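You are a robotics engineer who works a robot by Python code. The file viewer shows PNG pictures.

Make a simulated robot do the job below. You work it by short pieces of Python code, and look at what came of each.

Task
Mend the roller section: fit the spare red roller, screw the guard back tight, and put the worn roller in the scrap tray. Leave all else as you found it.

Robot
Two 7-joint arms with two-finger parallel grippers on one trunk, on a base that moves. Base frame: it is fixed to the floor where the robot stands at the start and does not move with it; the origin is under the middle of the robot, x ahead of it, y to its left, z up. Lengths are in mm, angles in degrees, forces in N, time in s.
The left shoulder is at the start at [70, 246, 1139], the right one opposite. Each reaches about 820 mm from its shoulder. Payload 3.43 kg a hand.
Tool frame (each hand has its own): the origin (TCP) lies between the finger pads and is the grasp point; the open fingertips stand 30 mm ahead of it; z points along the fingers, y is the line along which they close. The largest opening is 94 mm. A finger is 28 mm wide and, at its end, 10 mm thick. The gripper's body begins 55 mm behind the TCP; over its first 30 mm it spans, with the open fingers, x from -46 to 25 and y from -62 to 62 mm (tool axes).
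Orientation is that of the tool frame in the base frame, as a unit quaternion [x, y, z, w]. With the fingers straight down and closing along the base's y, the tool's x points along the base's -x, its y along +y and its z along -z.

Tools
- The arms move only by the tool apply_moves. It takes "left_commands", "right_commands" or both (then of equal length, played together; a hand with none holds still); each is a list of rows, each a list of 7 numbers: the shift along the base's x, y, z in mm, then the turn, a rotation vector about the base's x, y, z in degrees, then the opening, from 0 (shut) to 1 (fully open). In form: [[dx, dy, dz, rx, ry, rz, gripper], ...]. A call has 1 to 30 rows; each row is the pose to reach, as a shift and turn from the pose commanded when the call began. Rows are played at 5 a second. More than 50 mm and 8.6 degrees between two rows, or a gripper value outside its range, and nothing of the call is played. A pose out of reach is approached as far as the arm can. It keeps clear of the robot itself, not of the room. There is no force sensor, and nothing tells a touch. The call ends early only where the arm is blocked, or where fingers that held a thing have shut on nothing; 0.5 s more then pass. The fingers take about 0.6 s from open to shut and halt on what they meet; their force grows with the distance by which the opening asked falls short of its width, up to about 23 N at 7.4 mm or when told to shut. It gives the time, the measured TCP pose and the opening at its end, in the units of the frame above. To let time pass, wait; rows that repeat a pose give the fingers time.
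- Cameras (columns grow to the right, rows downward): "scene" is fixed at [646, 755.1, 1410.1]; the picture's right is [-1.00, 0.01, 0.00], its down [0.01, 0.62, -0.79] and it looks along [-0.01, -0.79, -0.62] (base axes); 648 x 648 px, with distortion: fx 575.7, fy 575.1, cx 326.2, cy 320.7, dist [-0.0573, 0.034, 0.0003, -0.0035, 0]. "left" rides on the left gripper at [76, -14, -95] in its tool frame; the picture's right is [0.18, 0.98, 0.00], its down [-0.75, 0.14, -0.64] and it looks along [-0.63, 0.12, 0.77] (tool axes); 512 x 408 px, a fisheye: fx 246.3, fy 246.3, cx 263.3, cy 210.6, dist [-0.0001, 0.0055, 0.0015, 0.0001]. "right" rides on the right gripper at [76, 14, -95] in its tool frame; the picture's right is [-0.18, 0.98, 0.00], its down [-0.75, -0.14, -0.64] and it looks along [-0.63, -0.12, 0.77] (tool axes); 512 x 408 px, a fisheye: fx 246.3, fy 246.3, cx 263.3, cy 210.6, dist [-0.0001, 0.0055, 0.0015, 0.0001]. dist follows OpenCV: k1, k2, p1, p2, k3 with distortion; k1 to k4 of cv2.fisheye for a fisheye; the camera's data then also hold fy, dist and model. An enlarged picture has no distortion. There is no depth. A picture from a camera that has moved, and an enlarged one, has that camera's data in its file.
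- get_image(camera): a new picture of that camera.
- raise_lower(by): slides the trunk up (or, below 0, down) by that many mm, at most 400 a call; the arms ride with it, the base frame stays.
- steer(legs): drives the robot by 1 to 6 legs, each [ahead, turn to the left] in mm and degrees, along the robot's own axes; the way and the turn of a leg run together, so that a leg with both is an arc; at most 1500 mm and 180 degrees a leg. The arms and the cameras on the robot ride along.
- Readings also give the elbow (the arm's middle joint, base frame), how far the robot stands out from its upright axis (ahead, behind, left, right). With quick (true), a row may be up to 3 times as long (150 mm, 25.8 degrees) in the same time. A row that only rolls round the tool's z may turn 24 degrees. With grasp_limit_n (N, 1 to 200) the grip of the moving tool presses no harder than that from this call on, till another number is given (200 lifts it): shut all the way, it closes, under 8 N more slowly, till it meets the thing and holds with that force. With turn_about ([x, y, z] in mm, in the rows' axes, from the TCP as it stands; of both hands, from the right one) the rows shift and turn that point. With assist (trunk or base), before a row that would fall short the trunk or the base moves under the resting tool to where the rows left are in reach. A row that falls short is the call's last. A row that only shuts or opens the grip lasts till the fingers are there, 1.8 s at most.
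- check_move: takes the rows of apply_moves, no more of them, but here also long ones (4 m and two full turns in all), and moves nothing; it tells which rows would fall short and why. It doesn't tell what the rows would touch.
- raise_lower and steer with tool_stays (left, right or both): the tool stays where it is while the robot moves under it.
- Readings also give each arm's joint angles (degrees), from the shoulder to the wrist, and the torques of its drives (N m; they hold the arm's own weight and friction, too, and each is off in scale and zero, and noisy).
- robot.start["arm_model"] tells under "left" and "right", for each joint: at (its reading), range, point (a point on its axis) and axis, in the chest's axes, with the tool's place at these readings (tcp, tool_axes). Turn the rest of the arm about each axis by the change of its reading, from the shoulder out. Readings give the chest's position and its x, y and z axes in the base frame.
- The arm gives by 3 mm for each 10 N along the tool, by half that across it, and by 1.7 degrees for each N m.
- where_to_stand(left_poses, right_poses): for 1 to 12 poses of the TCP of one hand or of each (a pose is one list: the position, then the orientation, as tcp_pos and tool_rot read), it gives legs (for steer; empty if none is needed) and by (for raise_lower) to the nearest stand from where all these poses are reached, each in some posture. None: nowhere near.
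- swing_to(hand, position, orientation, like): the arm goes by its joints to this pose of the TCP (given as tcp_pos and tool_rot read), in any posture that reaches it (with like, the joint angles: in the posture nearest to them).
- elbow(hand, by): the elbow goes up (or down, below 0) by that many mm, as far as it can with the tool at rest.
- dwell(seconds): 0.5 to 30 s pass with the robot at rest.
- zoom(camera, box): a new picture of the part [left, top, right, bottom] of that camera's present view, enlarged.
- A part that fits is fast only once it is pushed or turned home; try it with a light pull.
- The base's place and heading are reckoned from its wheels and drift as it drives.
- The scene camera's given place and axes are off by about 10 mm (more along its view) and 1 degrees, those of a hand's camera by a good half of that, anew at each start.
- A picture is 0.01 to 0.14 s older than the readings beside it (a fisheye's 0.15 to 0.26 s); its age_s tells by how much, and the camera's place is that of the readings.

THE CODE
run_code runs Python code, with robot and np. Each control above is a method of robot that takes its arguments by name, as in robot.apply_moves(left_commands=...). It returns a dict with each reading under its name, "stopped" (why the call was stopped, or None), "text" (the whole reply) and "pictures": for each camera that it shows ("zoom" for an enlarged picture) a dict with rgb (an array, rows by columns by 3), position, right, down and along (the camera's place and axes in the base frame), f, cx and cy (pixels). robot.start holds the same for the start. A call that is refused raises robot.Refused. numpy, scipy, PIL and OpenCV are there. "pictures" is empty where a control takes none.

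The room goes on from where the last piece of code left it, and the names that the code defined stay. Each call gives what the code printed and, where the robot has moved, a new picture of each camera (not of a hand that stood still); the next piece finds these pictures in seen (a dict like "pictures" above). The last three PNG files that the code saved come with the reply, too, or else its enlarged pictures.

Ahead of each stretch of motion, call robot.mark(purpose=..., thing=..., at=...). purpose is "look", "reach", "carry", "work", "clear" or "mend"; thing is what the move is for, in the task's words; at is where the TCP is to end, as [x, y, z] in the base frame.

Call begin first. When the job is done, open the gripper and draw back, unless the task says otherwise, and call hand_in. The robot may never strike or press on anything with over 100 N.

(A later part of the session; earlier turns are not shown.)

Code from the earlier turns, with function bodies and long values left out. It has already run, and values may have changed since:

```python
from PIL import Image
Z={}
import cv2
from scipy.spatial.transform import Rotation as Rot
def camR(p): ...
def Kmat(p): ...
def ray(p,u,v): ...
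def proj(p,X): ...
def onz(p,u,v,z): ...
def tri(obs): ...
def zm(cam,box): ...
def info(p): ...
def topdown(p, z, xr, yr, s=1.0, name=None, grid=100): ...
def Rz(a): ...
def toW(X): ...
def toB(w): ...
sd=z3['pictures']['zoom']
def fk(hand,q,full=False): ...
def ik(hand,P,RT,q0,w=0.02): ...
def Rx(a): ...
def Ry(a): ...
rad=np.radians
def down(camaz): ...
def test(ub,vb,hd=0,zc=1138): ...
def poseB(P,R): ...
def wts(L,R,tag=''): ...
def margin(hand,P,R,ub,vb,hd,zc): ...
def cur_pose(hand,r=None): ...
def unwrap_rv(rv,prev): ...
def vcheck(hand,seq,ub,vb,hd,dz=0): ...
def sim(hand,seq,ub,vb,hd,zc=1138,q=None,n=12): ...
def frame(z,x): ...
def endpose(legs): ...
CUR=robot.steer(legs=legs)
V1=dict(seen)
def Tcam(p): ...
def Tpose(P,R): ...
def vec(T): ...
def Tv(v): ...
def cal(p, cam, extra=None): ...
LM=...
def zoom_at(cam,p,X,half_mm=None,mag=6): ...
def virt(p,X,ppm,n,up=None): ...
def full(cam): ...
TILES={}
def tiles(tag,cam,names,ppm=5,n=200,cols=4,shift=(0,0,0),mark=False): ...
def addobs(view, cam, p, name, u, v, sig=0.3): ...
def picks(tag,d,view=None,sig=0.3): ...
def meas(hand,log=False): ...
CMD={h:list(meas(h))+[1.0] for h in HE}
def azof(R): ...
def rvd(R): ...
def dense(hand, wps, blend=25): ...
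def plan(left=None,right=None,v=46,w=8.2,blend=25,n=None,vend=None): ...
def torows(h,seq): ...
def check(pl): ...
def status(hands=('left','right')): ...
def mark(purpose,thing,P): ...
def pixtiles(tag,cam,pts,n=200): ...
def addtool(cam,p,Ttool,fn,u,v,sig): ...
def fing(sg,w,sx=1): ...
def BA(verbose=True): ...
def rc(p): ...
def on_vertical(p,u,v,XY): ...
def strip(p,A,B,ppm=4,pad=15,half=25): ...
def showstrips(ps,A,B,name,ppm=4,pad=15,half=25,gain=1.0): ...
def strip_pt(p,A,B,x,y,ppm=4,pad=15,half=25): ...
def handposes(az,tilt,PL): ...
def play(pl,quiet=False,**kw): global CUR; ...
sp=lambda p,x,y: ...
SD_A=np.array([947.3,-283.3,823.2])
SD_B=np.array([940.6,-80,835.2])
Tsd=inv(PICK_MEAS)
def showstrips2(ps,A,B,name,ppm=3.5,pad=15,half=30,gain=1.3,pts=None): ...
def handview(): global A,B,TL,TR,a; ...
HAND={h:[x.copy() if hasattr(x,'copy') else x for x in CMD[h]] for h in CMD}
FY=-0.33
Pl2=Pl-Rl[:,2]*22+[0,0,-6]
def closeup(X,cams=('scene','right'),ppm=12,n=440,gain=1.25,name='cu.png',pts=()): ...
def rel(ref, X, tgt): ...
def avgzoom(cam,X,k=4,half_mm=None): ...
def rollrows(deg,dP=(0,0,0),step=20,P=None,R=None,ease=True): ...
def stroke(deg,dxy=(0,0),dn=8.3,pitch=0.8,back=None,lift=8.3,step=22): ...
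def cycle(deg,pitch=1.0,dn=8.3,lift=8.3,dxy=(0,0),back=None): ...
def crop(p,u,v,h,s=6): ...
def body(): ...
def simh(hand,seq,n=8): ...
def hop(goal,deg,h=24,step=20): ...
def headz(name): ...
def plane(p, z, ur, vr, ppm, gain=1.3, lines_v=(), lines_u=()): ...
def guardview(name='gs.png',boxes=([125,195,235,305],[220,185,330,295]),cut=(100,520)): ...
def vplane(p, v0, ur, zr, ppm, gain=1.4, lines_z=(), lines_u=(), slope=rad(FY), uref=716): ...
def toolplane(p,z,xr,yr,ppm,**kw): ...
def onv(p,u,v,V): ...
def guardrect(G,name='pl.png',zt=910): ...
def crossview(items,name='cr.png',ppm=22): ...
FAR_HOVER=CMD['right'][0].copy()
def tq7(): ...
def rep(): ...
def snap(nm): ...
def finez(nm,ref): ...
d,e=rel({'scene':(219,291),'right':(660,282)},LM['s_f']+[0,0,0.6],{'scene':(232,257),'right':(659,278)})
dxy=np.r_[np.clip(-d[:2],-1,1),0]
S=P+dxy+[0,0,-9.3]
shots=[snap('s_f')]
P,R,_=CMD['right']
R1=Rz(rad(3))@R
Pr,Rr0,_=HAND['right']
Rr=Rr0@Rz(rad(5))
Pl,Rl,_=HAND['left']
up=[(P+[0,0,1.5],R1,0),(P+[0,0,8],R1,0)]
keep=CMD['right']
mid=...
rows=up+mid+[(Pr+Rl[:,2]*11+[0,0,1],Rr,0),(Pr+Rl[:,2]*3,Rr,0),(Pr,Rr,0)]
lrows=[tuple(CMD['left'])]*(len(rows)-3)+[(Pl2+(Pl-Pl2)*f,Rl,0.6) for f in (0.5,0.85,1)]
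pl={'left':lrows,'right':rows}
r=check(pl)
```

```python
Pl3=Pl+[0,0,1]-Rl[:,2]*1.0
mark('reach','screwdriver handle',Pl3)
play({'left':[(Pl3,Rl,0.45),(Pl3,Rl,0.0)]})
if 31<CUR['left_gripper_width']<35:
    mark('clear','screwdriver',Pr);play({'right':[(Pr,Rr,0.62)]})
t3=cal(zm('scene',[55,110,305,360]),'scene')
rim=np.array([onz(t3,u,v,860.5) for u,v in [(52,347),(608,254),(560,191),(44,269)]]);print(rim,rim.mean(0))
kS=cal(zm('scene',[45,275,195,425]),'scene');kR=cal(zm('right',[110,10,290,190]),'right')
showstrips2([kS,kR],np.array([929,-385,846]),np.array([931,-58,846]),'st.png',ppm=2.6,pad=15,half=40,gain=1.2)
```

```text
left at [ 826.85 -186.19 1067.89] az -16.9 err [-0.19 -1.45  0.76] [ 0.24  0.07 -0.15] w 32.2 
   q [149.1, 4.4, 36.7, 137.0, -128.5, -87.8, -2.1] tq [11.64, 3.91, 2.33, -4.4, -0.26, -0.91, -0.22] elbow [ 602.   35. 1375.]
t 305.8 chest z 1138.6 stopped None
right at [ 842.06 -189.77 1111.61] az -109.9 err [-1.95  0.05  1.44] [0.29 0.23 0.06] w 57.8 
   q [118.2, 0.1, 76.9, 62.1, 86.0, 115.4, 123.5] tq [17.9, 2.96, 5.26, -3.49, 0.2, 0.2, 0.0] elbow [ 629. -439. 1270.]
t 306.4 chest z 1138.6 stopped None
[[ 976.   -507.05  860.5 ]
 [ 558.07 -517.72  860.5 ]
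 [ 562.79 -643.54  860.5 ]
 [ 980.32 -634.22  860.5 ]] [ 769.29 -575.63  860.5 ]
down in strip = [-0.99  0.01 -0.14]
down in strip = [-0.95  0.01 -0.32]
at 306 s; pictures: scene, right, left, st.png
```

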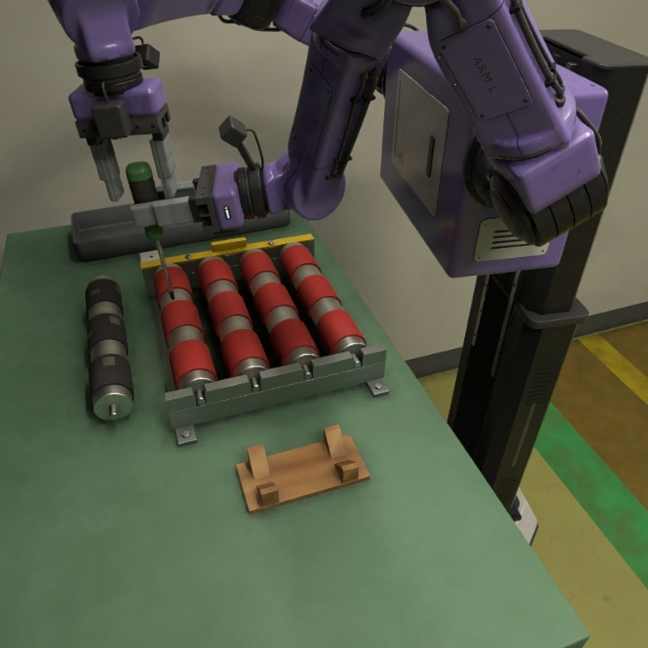

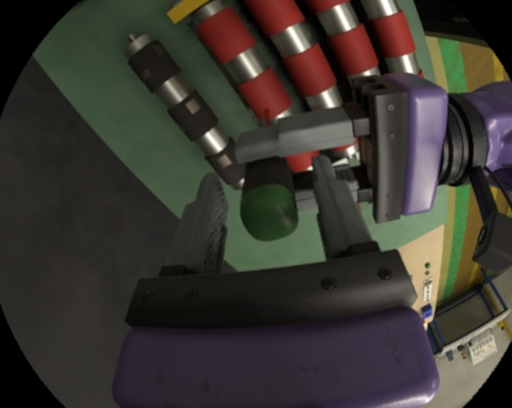

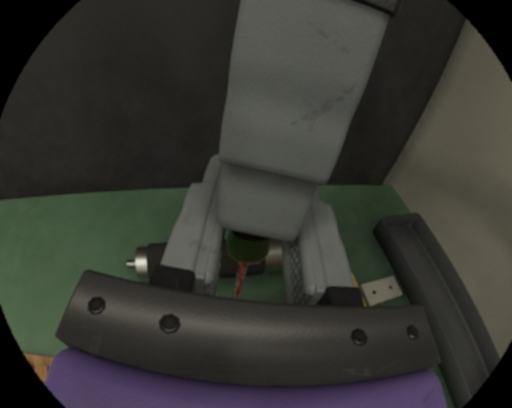

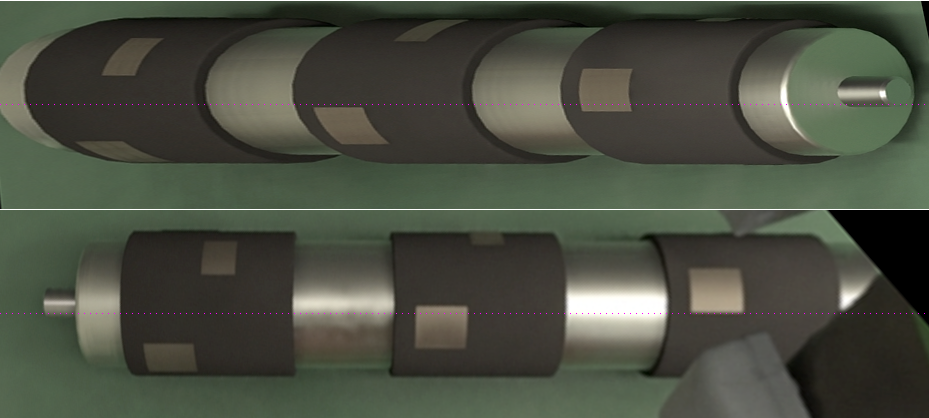

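```python
RC=np.array([935,-220.5,846.]);TRAY=np.array([772,-574,0.])
for tl in (8,):
  RPK=Ry(rad(-tl))@down(-90+FY);PK=RC-RPK[:,2]*14
  for tt in (0,-12):
    RTR=Rz(rad(1.4))@Rx(rad(tt))@down(0);print(RTR[:,2])
    simh('right',[('up',Pr+[3,-1,55],Rr),('mid',[860,-330,1130],down(-100)),('pre',PK-RPK[:,2]*60,RPK),('g',PK,RPK),('l',PK+[0,0,100],RPK),('t',TRAY+[0,0,950],RTR),('d',TRAY+[0,0,864],RTR)])
print(CUR['stands out'])
pR=cal(V1['right'],'right');zw=cal(Z['R1b'],'right')
p4=TILES['R4']['p'];p4=rc(p4);print([onz(p4,u,v,0) for u,v in ((316,200),(301,255))])
```

```text
[ 0.  0. -1.]
right up [124.  -4.  75.  53.  86. 124. 114.] err 0.0 min|j6| 116 turn 0 elbow [ 617. -418. 1292.] wrist [ 859. -193. 1355.]
right mid [123.  20.  72.  75.  83. 115. 105.] err 0.0 min|j6| 115 turn 11 elbow [ 598. -537. 1284.] wrist [ 860. -330. 1320.]
right pre [ 98.   1.  71.  60.  75.  86. 115.] err 0.0 min|j6| 86 turn 13 elbow [ 659. -448. 1169.] wrist [ 898. -221. 1107.]
right g [ 91.  -2.  70.  54.  74.  81. 115.] err 0.0 min|j6| 81 turn 0 elbow [ 661. -433. 1133.] wrist [ 907. -221. 1048.]
right l [101.  -0.  72.  57.  77.  91. 111.] err 0.0 min|j6| 82 turn 0 elbow [ 657. -441. 1187.] wrist [ 907. -221. 1148.]
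right t [122.  65.  52. 105.  72.  94.  -2.] err 0.0 min|j6| 87 turn 92 elbow [ 466. -699. 1200.] wrist [ 772. -574. 1140.]
right d [111.  63.  51. 103.  72.  81.   4.] err 0.0 min|j6| 81 turn 0 elbow [ 484. -696. 1176.] wrist [ 772. -574. 1054.]
[ 0.01 -0.21 -0.98]
right up [124.  -4.  75.  53.  86. 124. 114.] err 0.0 min|j6| 116 turn 0 elbow [ 617. -418. 1292.] wrist [ 859. -193. 1355.]
right mid [123.  20.  72.  75.  83. 115. 105.] err 0.0 min|j6| 115 turn 11 elbow [ 598. -537. 1284.] wrist [ 860. -330. 1320.]
right pre [ 98.   1.  71.  60.  75.  86. 115.] err 0.0 min|j6| 86 turn 13 elbow [ 659. -448. 1169.] wrist [ 898. -221. 1107.]
right g [ 91.  -2.  70.  54.  74.  81. 115.] err 0.0 min|j6| 81 turn 0 elbow [ 661. -433. 1133.] wrist [ 907. -221. 1048.]
right l [101.  -0.  72.  57.  77.  91. 111.] err 0.0 min|j6| 82 turn 0 elbow [ 657. -441. 1187.] wrist [ 907. -221. 1148.]
right t [129.  58.  43. 108.  67.  94.   5.] err 0.0 min|j6| 91 turn 93 elbow [ 485. -683. 1230.] wrist [ 771. -535. 1136.]
right d [116.  56.  43. 106.  64.  83.  14.] err 0.0 min|j6| 83 turn 0 elbow [ 508. -680. 1199.] wrist [ 771. -535. 1050.]
[576.0, 272.0, 327.0, 309.0]
[array([-122.54, -761.57,    0.  ]), array([-686.11, -757.86,    0.  ])]
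at 306 s; pictures: none, as the robot has not moved
```

```python
RPK=Ry(rad(-8))@down(-90+FY);PK=RC-RPK[:,2]*14;PRE=PK-RPK[:,2]*80;RTR=Rz(rad(1.4))@Rx(rad(-6))@down(0)
ub,vb,hd,zc=body();Rb=Rz(rad(hd));c=np.array([ub,vb,zc])
qlike,e=ik('right',Rb.T@(PRE-c),Rb.T@RPK,[116,-10,32,60,120,65,112]);print(qlike,e)
q0=np.array(CUR['right_joint angles'])
sim('right',[('g',PK,RPK),('l',PK+[0,0,100],RPK),('t',TRAY+[0,0,950],RTR),('d',TRAY+[0,0,864],RTR)],*body(),q=qlike)
LW=np.array([925,45,1000.]);RL0=down(95.1)
Rm2=Rot.from_rotvec(rad(rvd(RL0@Rl.T)*0.35)).as_matrix()@Rl
upr=plan(right=[(Pr-Rr[:,2]*56,Rr,0.62),(Pr-Rr[:,2]*58+[0,-70,0],down(-105),0.8)],blend=8,v=34)['right']
pl=plan(left=[([880,-60,1070],Rm2,0),(LW,RL0,0)],blend=40,v=36,w=7.5)
pl['left']=[tuple(CMD['left'])]*3+pl['left'];pl['right']=upr+[upr[-1]]*(len(pl['left'])-len(upr))
print([np.round(p) for p,_,_ in upr])
tp=np.array([(Tpose(P,R)@Tsd@np.r_[SD_A,1])[:3] for P,R,g in pl['left']]);print(np.round(tp[::2]))
r=check(pl)
if 'short' not in r['text'] and tp[:,2].min()>908:
    mark('carry','screwdriver',LW);play(pl)
    q0=np.array(CUR['right_joint angles']);print([np.round(Rb@fk('right',q0+(qlike-q0)*t)[0]+c) for t in np.linspace(0,1,7)])
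```

```text
[118.22 -11.01  38.54  61.8  123.66  67.77 111.08] 0.0005295818629790507
right g [107. -14.  35.  54. 122.  63. 112.] err 0.0 min|j6| 63 turn 0 elbow [ 651. -382. 1194.] wrist [ 907. -221. 1048.]
right l [118. -12.  39.  57. 124.  72. 107.] err 0.0 min|j6| 63 turn 0 elbow [ 635. -390. 1251.] wrist [ 907. -221. 1148.]
right t [146.  40.  16. 107. 101.  69.   4.] err 0.0 min|j6| 66 turn 93 elbow [ 493. -631. 1310.] wrist [ 771. -554. 1139.]
right d [133.  40.  17. 105.  97.  57.  12.] err 0.0 min|j6| 57 turn 0 elbow [ 531. -633. 1273.] wrist [ 771. -554. 1053.]
[array([ 845., -190., 1130.]), array([ 847., -191., 1160.]), array([ 848., -218., 1167.]), array([ 848., -245., 1168.]), array([ 848., -261., 1168.])]
[[ 836. -186.  921.]
 [ 836. -186.  921.]
 [ 834. -165.  923.]
 [ 836. -145.  930.]
 [ 841. -127.  938.]
 [ 846. -126.  944.]
 [ 854. -127.  950.]
 [ 867. -126.  956.]
 [ 886. -121.  963.]
 [ 910. -112.  969.]
 [ 937.  -98.  973.]]
21 rows: every row is in reach
left at [ 923.11   45.78 1000.07] az 95.1 err [-1.89  0.78  0.07] [-0.02 -0.12  0.  ] w 32.1 
   q [137.0, 36.7, 28.7, 88.6, -27.2, -80.4, -30.6] tq [15.95, -3.94, 6.8, -4.86, -0.08, 0.26, -0.18] elbow [ 640.  192. 1295.]
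right at [ 845.32 -261.58 1168.32] az -105.2 err [-2.33 -1.01  0.27] [-0.11  0.25 -0.22] w 75.2 
   q [125.8, 9.7, 75.0, 66.8, 84.6, 120.0, 111.1] tq [17.2, 2.04, 5.36, -4.33, 0.03, 0.03, -0.01] elbow [ 605. -486. 1302.]
t 311.2 chest z 1138.7 stopped None
[array([ 848., -261., 1170.]), array([ 863., -249., 1127.]), array([ 876., -239., 1085.]), array([ 888., -231., 1044.]), array([ 899., -226., 1006.]), array([ 910., -222.,  970.]), array([ 922., -221.,  939.])]
at 311 s; pictures: scene, right, left
```

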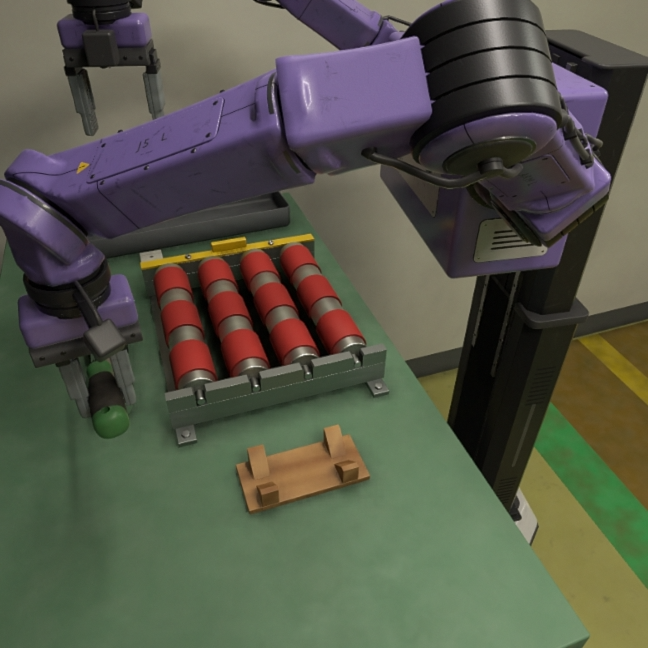

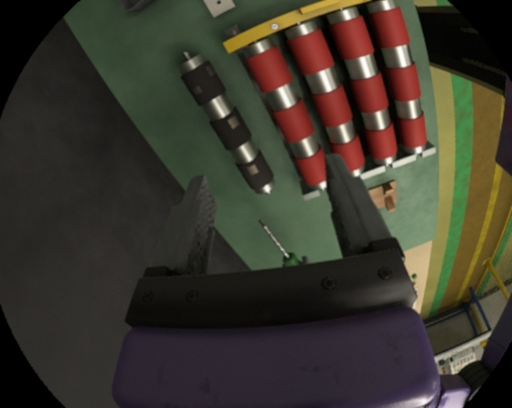

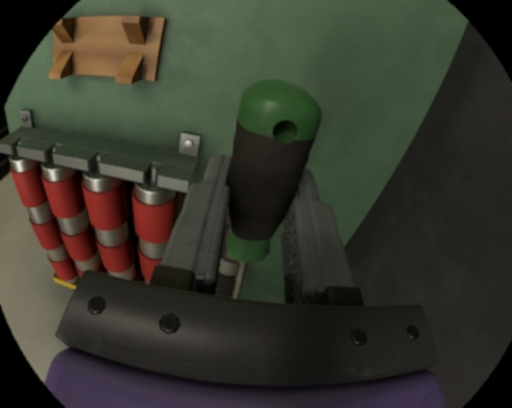

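```python
mark('reach','worn roller',PRE)
pb=poseB(PRE,RPK)
CUR=robot.swing_to(hand='right',position=pb[:3],orientation=pb[3:],like=[round(float(x),1) for x in qlike])
CMD['right']=[PRE.copy(),RPK.copy(),CMD['right'][2]];status(['right'])
kR=cal(zm('right',[120,10,410,300]),'right')
showstrips2([kR],np.array([934,-383.7,846]),np.array([936,-57.3,846]),'st.png',ppm=2.6,pad=15,half=40,gain=1.2);print(kR['position'])
```

```text
right at [ 920.99 -221.36  936.96] az -90.4 err [-0.92 -0.86 -2.12] [-0.2   0.08 -0.11] w 75.2 
   q [117.3, -10.3, 40.2, 61.3, 120.9, 69.0, 111.6] tq [19.6, 4.02, 3.66, -5.71, -0.03, -0.12, -0.01] elbow [ 638. -400. 1247.]
t 313.0 chest z 1138.3 stopped None
down in strip = [-0.98  0.01 -0.21]
[ 892.33 -309.49 1037.39]
at 313 s; pictures: scene, right, st.png
```

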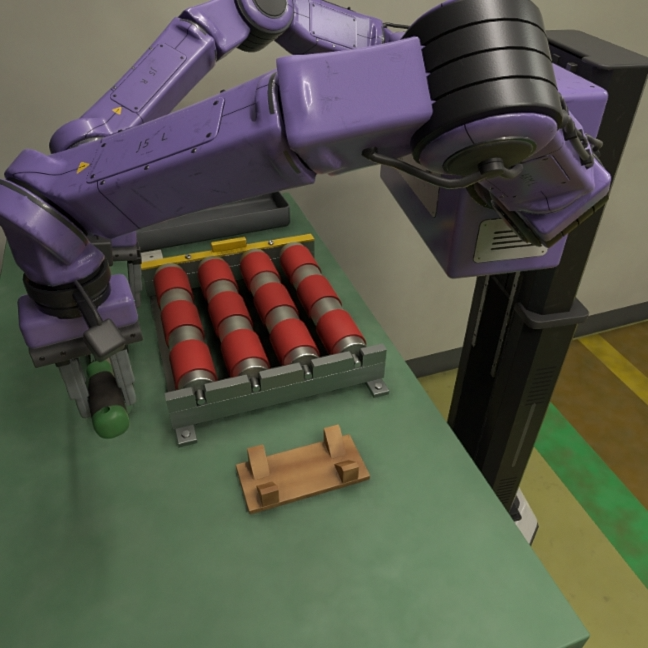

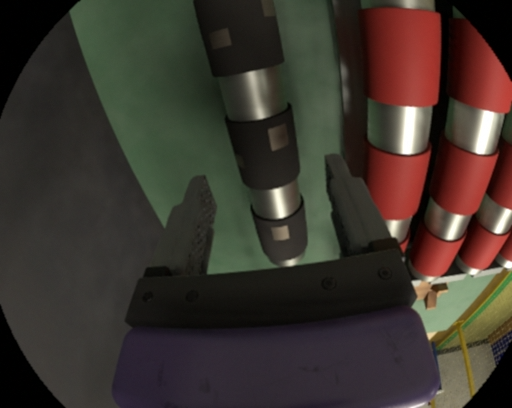

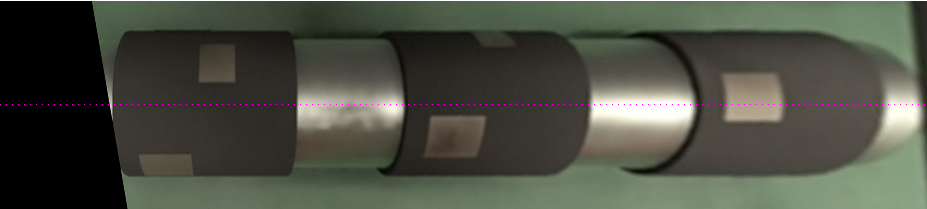

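```python
PK=PK+[1.0,1.5,0]
mark('reach','worn roller',PK)
pl=plan(right=[(PK,RPK,0.76)],vend=6);pl['right'].append((PK,RPK,0));play(pl)
if 53<CUR['right_gripper_width']<58:
    TP=np.array([772,-574,862.])
    pl=plan(right=[(PK+[0,0,112],RPK,0),(TP+[12,14,112],RTR,0),(TP+[0,0,55],RTR,0)],blend=22,v=36,w=7.5,vend=10);pl['right']=[(PK+[0,0,5],RPK,0)]+pl['right']
    # clearance between the roller and the screwdriver's shaft in the left hand
    TLn=Tpose(*CMD['left'][:2])@Tsd;sa,sb=(TLn@np.r_[SD_A,1])[:3],(TLn@np.r_[SD_B,1])[:3]
    def clear(pl): return min(np.linalg.norm((P+R@[x,0,14])-(sa+(sb-sa)*t)) for P,R,_ in pl['right'] for x in np.linspace(-163,163,34) for t in np.linspace(0,1,21))
    print('clear',clear(pl))
    pl=plan(right=[(PK+[0,-8,36],RPK,0),(PK+[-4,-95,116],RPK,0),(TP+[12,14,116],RTR,0),(TP+[0,0,55],RTR,0)],blend=22,v=36,w=7.5,vend=10);pl['right']=[(PK+[0,0,5],RPK,0)]+pl['right']
    print('clear',clear(pl),[(np.round(P),round(azof(R))) for P,R,_ in pl['right']]);r=check(pl)
    if 'short' not in r['text'] and clear(pl)>45:
        mark('carry','worn roller, to the scrap tray',TP);play(pl)
        kR=cal(zm('right',[100,10,420,330]),'right')
        Image.fromarray(plane(kR,860.5,(540,900),(-660,-490),2.5,lines_v=(-574,),lines_u=(772,))).save('pl.png')
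```

```text
right at [ 933.05 -220.41  858.62] az -90.4 err [-1.   -1.41 -1.24] [-0.09  0.26 -0.06] w 57.1 
   q [105.0, -13.4, 37.7, 52.2, 118.6, 64.8, 112.1] tq [19.56, 1.61, 3.03, -5.37, -0.07, -0.26, 0.03] elbow [ 653. -386. 1185.]
t 315.1 chest z 1138.3 stopped None
clear 22.175025378590316
clear 44.41631615366529 [(array([ 934., -219.,  865.]), -90), (array([ 934., -224.,  881.]), -90), (array([ 933., -243.,  910.]), -90), (array([ 932., -268.,  934.]), -90), (array([ 931., -294.,  957.]), -90), (array([ 926., -319.,  974.]), -88), (array([ 916., -338.,  976.]), -81), (array([ 904., -358.,  976.]), -74), (array([ 893., -377.,  976.]), -67), (array([ 881., -396.,  977.]), -60), (array([ 870., -416.,  977.]), -52), (array([ 858., -435.,  977.]), -45), (array([ 847., -454.,  977.]), -38), (array([ 835., -474.,  977.]), -31), (array([ 824., -493.,  977.]), -24), (array([ 812., -512.,  978.]), -16), (array([ 801., -532.,  978.]), -9), (array([ 790., -550.,  976.]), -2), (array([ 780., -565.,  958.]), 1), (array([ 775., -571.,  931.]), 1), (array([ 772., -574.,  917.]), 1)]
21 rows: every row is in reach
at 315 s; pictures: scene, right
```

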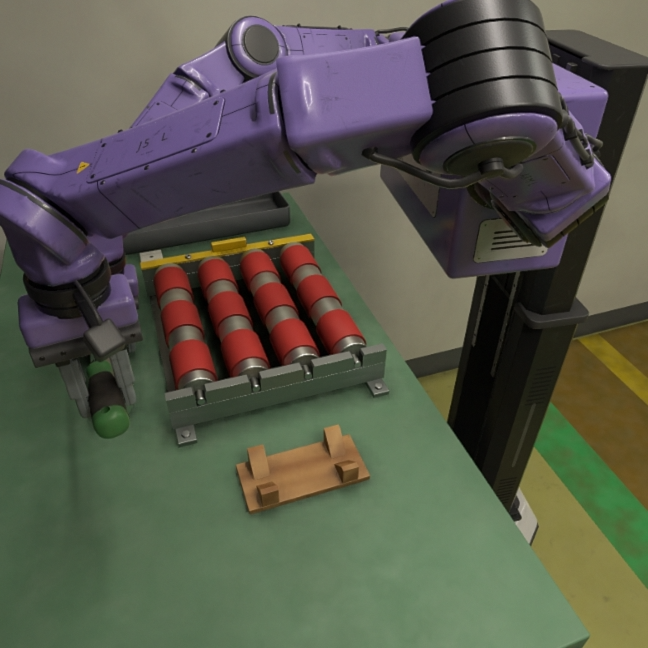

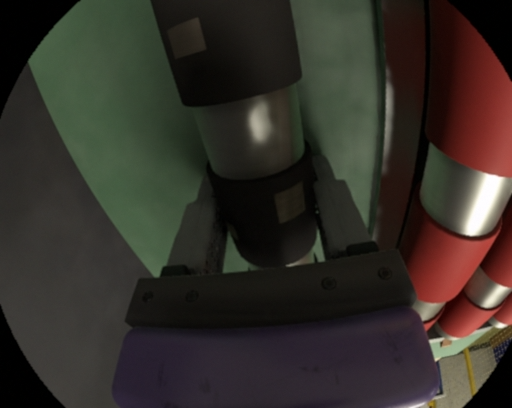

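```python
pl=plan(right=[(PK+[0,-12,34],RPK,0),(PK+[-6,-125,110],RPK,0),(TP+[12,14,110],RTR,0),(TP+[0,0,55],RTR,0)],blend=22,v=36,w=7.5,vend=10);pl['right']=[(PK+[0,0,5],RPK,0)]+pl['right']
print(clear(pl));r=check(pl)
if 'short' not in r['text'] and clear(pl)>50:
    mark('carry','worn roller, to the scrap tray',TP);play(pl)
    kR=cal(zm('right',[100,10,420,330]),'right')
    Image.fromarray(plane(kR,860.5,(540,900),(-660,-490),2.5,lines_v=(-574,),lines_u=(772,))).save('pl.png')
    print('floor',onv(t3,300,272,-636))
```

```text
63.15922660438882
21 rows: every row is in reach
right at [ 771.78 -577.69  915.04] az 1.5 err [-0.22 -3.69 -1.96] [0.01 0.08 0.11] w 55.6 
   q [140.0, 43.0, 18.8, 106.3, 95.6, 66.9, 7.0] tq [16.79, -4.89, 6.74, -4.39, -0.12, -0.04, 0.04] elbow [ 503. -643. 1288.]
t 319.9 chest z 1136.6 stopped None
floor [ 789.5  -636.    825.06]
at 320 s; pictures: scene, right, pl.png
```

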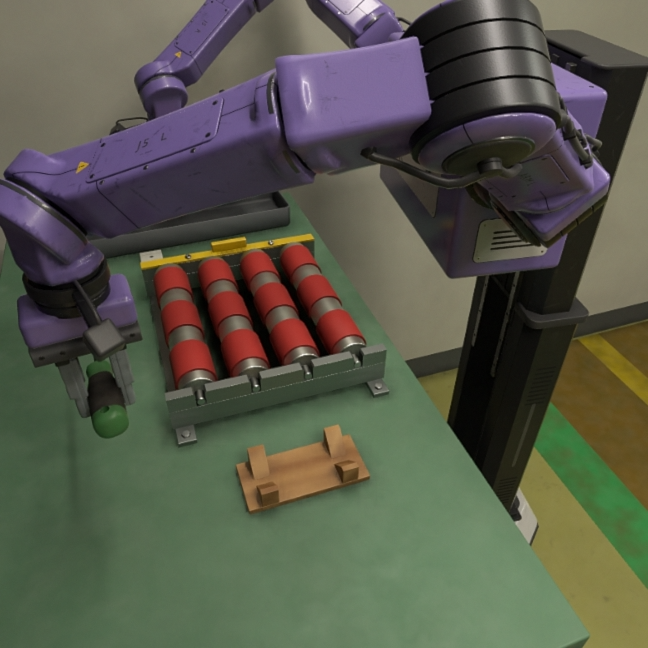

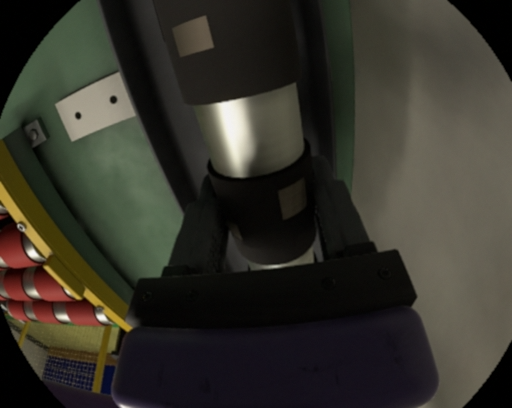

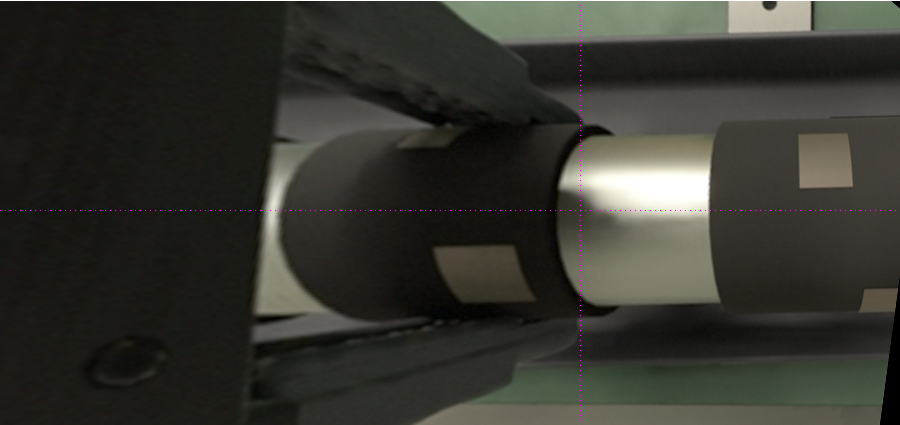

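```python
TP=np.array([772,-566.5,863.]);BACK=np.array([941.3,-149.5,848.3])
pr=plan(right=[(TP+[0,0,35],RTR,0),(TP,RTR,0)],blend=6,v=20,vend=3)['right']
pl=plan(left=[(BACK+[0,6,60],RL0,0),(BACK,RL0,0)],blend=25,v=42,vend=4)
n=max(len(pr),len(pl['left']));print(len(pr),n)
pl['right']=plan(right=[(TP+[0,0,35],RTR,0),(TP,RTR,0)],blend=6,v=20,vend=3,n=n)['right']
r=check(pl)
if 'short' not in r['text']:
    mark('carry','worn roller into the scrap tray, and screwdriver back to its place',TP);play(pl)
    k0=zm('right',[100,10,420,330]);k1=zm('scene',[55,305,165,415]);k2=zm('scene',[60,120,300,300])
```

```text
5 9
9 rows: every row is in reach
left at [ 941.31 -147.94  849.97] az 95.0 err [0.01 1.56 1.67] [-0.01 -0.18 -0.06] w 32.1 
   q [109.0, 6.9, 35.5, 66.9, -26.8, -65.4, -23.5] tq [16.96, -0.61, 4.89, -4.28, 0.0, 0.43, -0.25] elbow [ 719.   34. 1208.]
right at [ 770.79 -568.42  864.64] az 1.4 err [-1.21 -1.92  1.64] [-0.21  0.01 -0.02] w 55.6 
   q [131.3, 41.5, 20.4, 105.1, 93.2, 60.2, 13.6] tq [15.16, -4.44, 5.44, -2.46, 0.3, 0.09, -0.11] elbow [ 529. -640. 1265.]
t 322.2 chest z 1138.9 stopped None
at 322 s; pictures: scene, right, left, 747_zoom.png, 748_zoom.png, 749_zoom.png
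```

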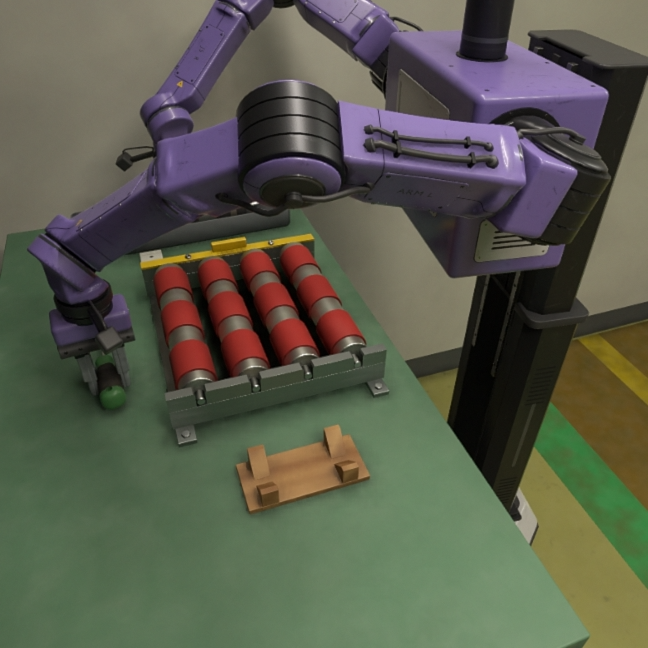

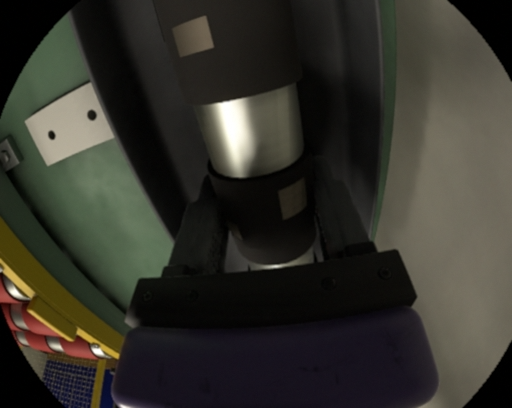

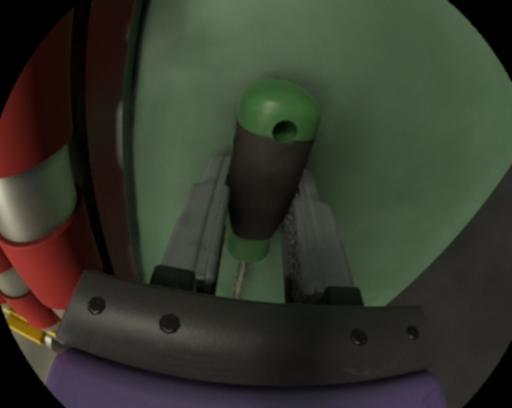

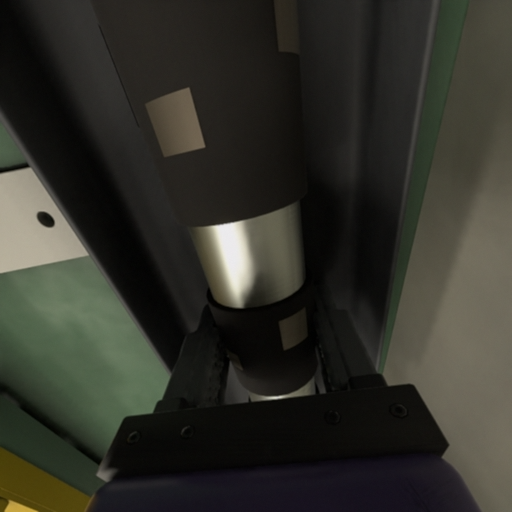

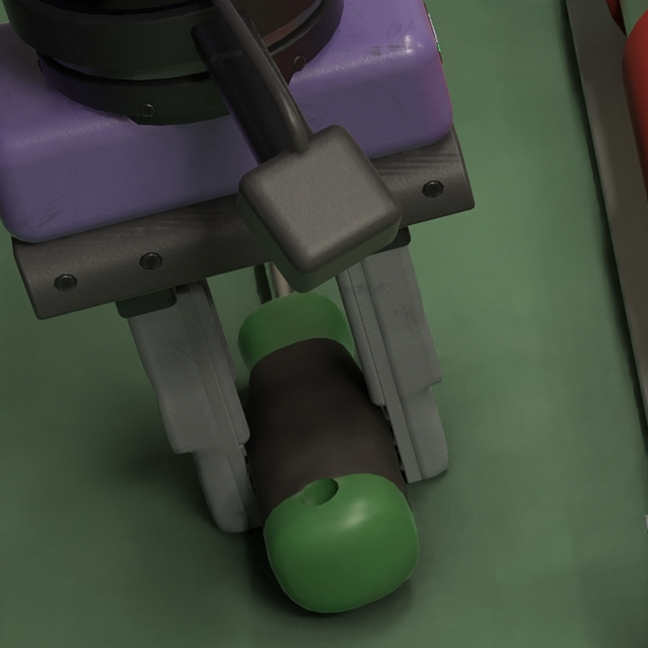

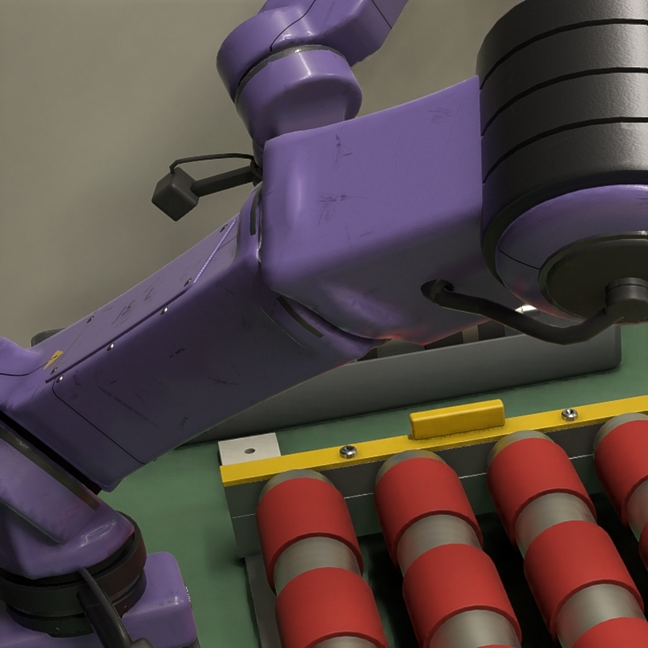

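```python
EL=np.array([850,-20,1075.]);ER=np.array([760,-500,1070.])
mark('clear','worn roller and screwdriver',ER)
play({'left':[(BACK,RL0,0.52)],'right':[(TP,RTR,0.73)]})
pl=plan(left=[(BACK+[0,0,90],RL0,0.55),(EL,RL0,1.0)],right=[(TP-RTR[:,2]*75,RTR,0.73),(ER,down(0),1.0)],blend=25)
r=check(pl)
if 'short' not in r['text']:
    play(pl)
    f1=zm('scene',[55,110,305,360]);f2=zm('scene',[60,310,170,420]);f3=zm('scene',[150,300,410,460])
    Image.fromarray(np.hstack([Z['t3']['rgb'][150:],f1['rgb'][150:]])).save('e1.png')
    Image.fromarray(np.hstack([cv2.resize(x,(420,420)) for x in (sd['rgb'],f2['rgb'],f3['rgb'])])).save('e2.png')
    G=[cal(zm('scene',b),'scene') for b in ([125,195,235,305],[220,185,330,295])];guardrect(G,'e3.png',zt=902)
```

```text
left at [ 941.17 -148.46  849.84] az 95.1 err [-0.13  1.04  1.54] [ 0.13 -0.02 -0.01] w 49.0 
   q [108.9, 6.8, 35.6, 66.7, -26.7, -65.7, -23.6] tq [15.22, -0.63, 4.36, -3.32, 0.07, 0.22, -0.19] elbow [ 718.   33. 1208.]
right at [ 771.54 -568.32  861.95] az 1.4 err [-0.46 -1.82 -1.05] [-0.1  -0.14 -0.02] w 68.6 
   q [131.1, 41.5, 20.3, 105.2, 93.0, 59.9, 13.9] tq [14.83, -3.4, 5.14, -3.0, -0.15, -0.07, 0.06] elbow [ 530. -638. 1263.]
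t 322.8 chest z 1138.7 stopped None
8 rows: every row is in reach
left at [ 848.87  -19.85 1074.32] az 95.1 err [-1.13  0.15 -0.68] [ 0.07 -0.03 -0.01] w 93.8 
   q [151.8, 34.1, 31.4, 102.6, -19.5, -85.9, -17.4] tq [12.93, -3.99, 6.29, -5.64, -0.05, 0.09, -0.21] elbow [ 595.  184. 1346.]
right at [ 758.97 -500.31 1068.81] az 0.0 err [-1.03 -0.31 -1.19] [-0.09 -0.05  0.03] w 91.8 
   q [156.6, 40.6, 27.5, 108.2, 106.4, 87.1, 0.8] tq [12.24, -4.42, 5.51, -5.04, 0.1, 0.09, -0.02] elbow [ 459. -621. 1340.]
t 325.4 chest z 1137.6 stopped None
at 325 s; pictures: scene, right, left, e1.png, e2.png, e3.png
```

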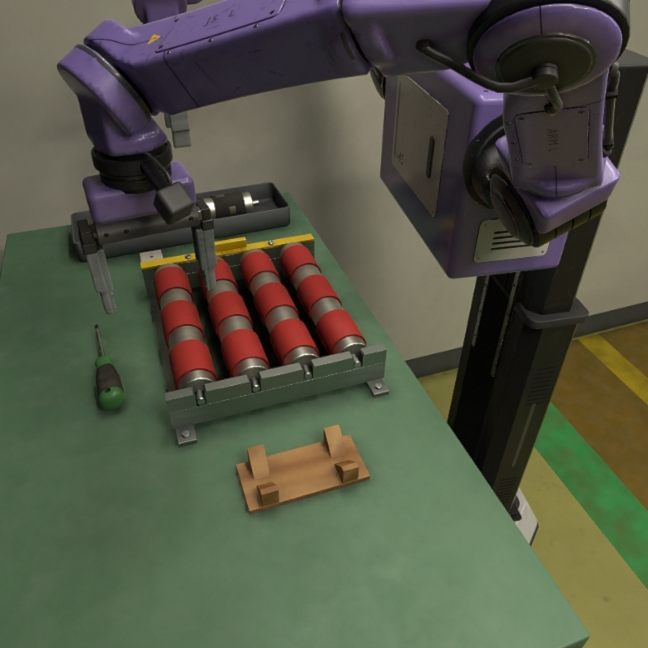

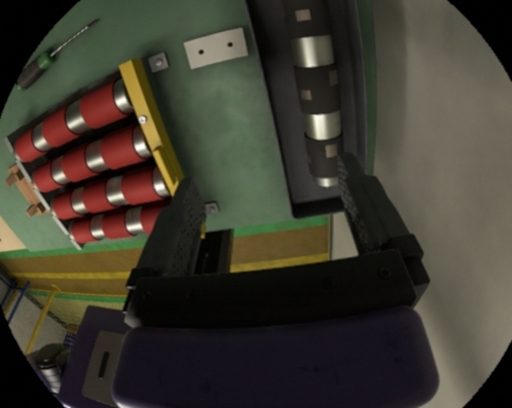

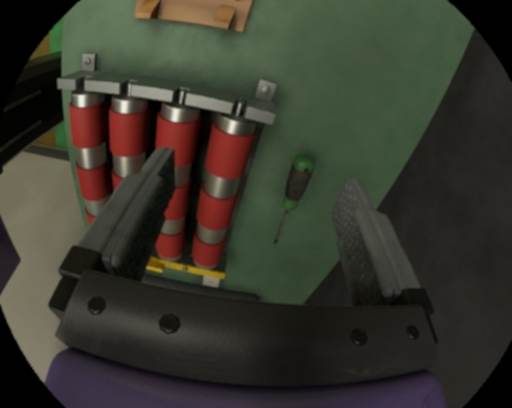

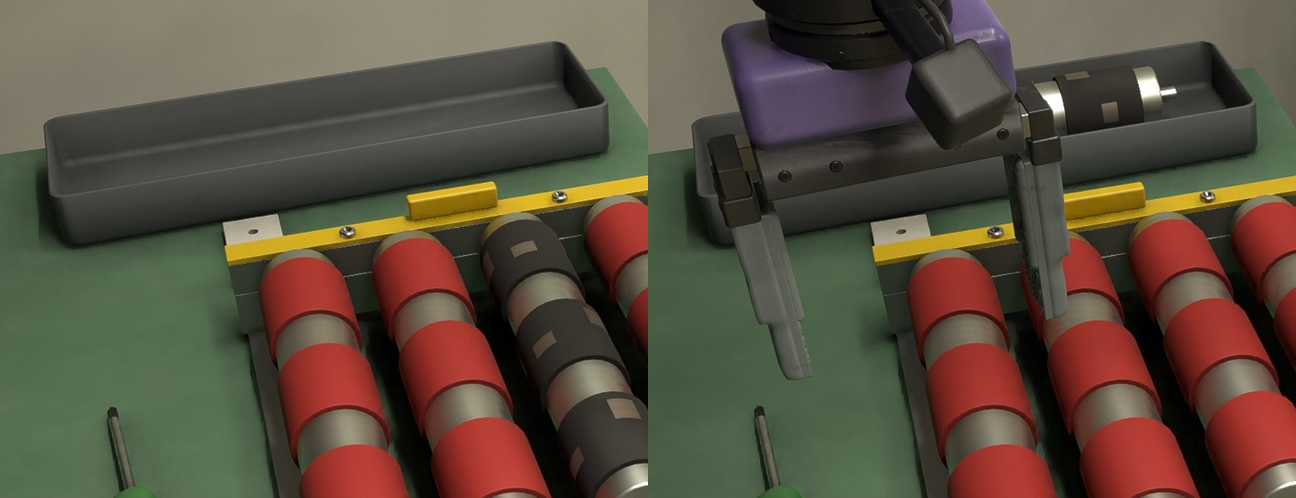

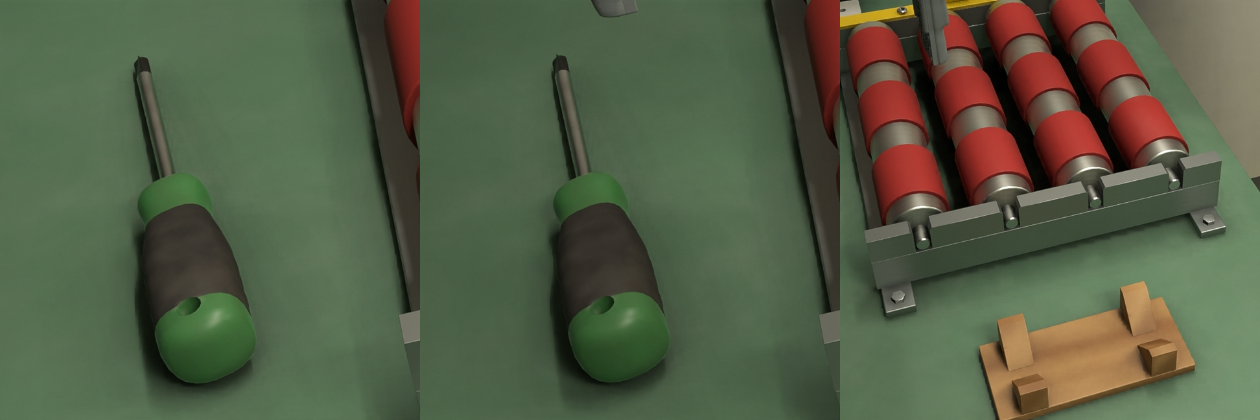

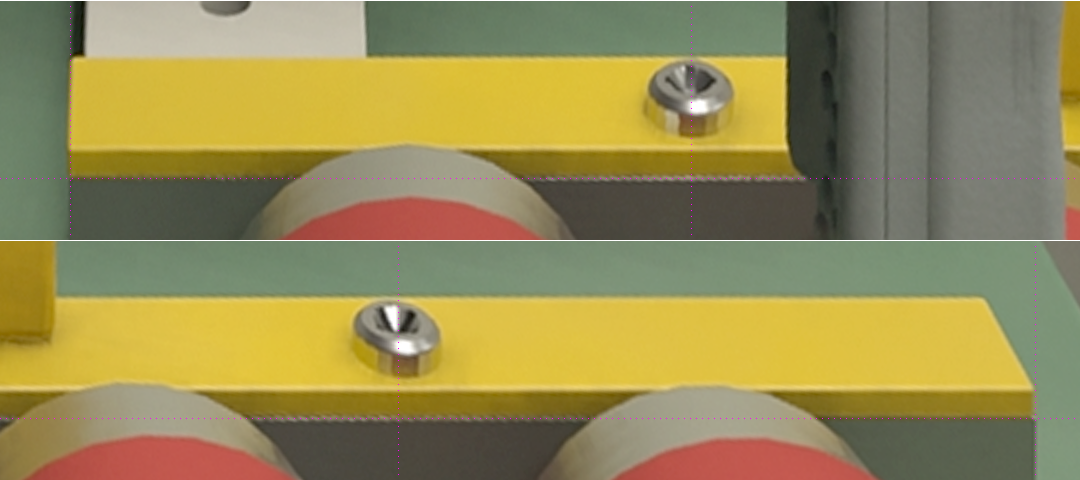

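Request:
hand_in()

```text
Handed in.
```

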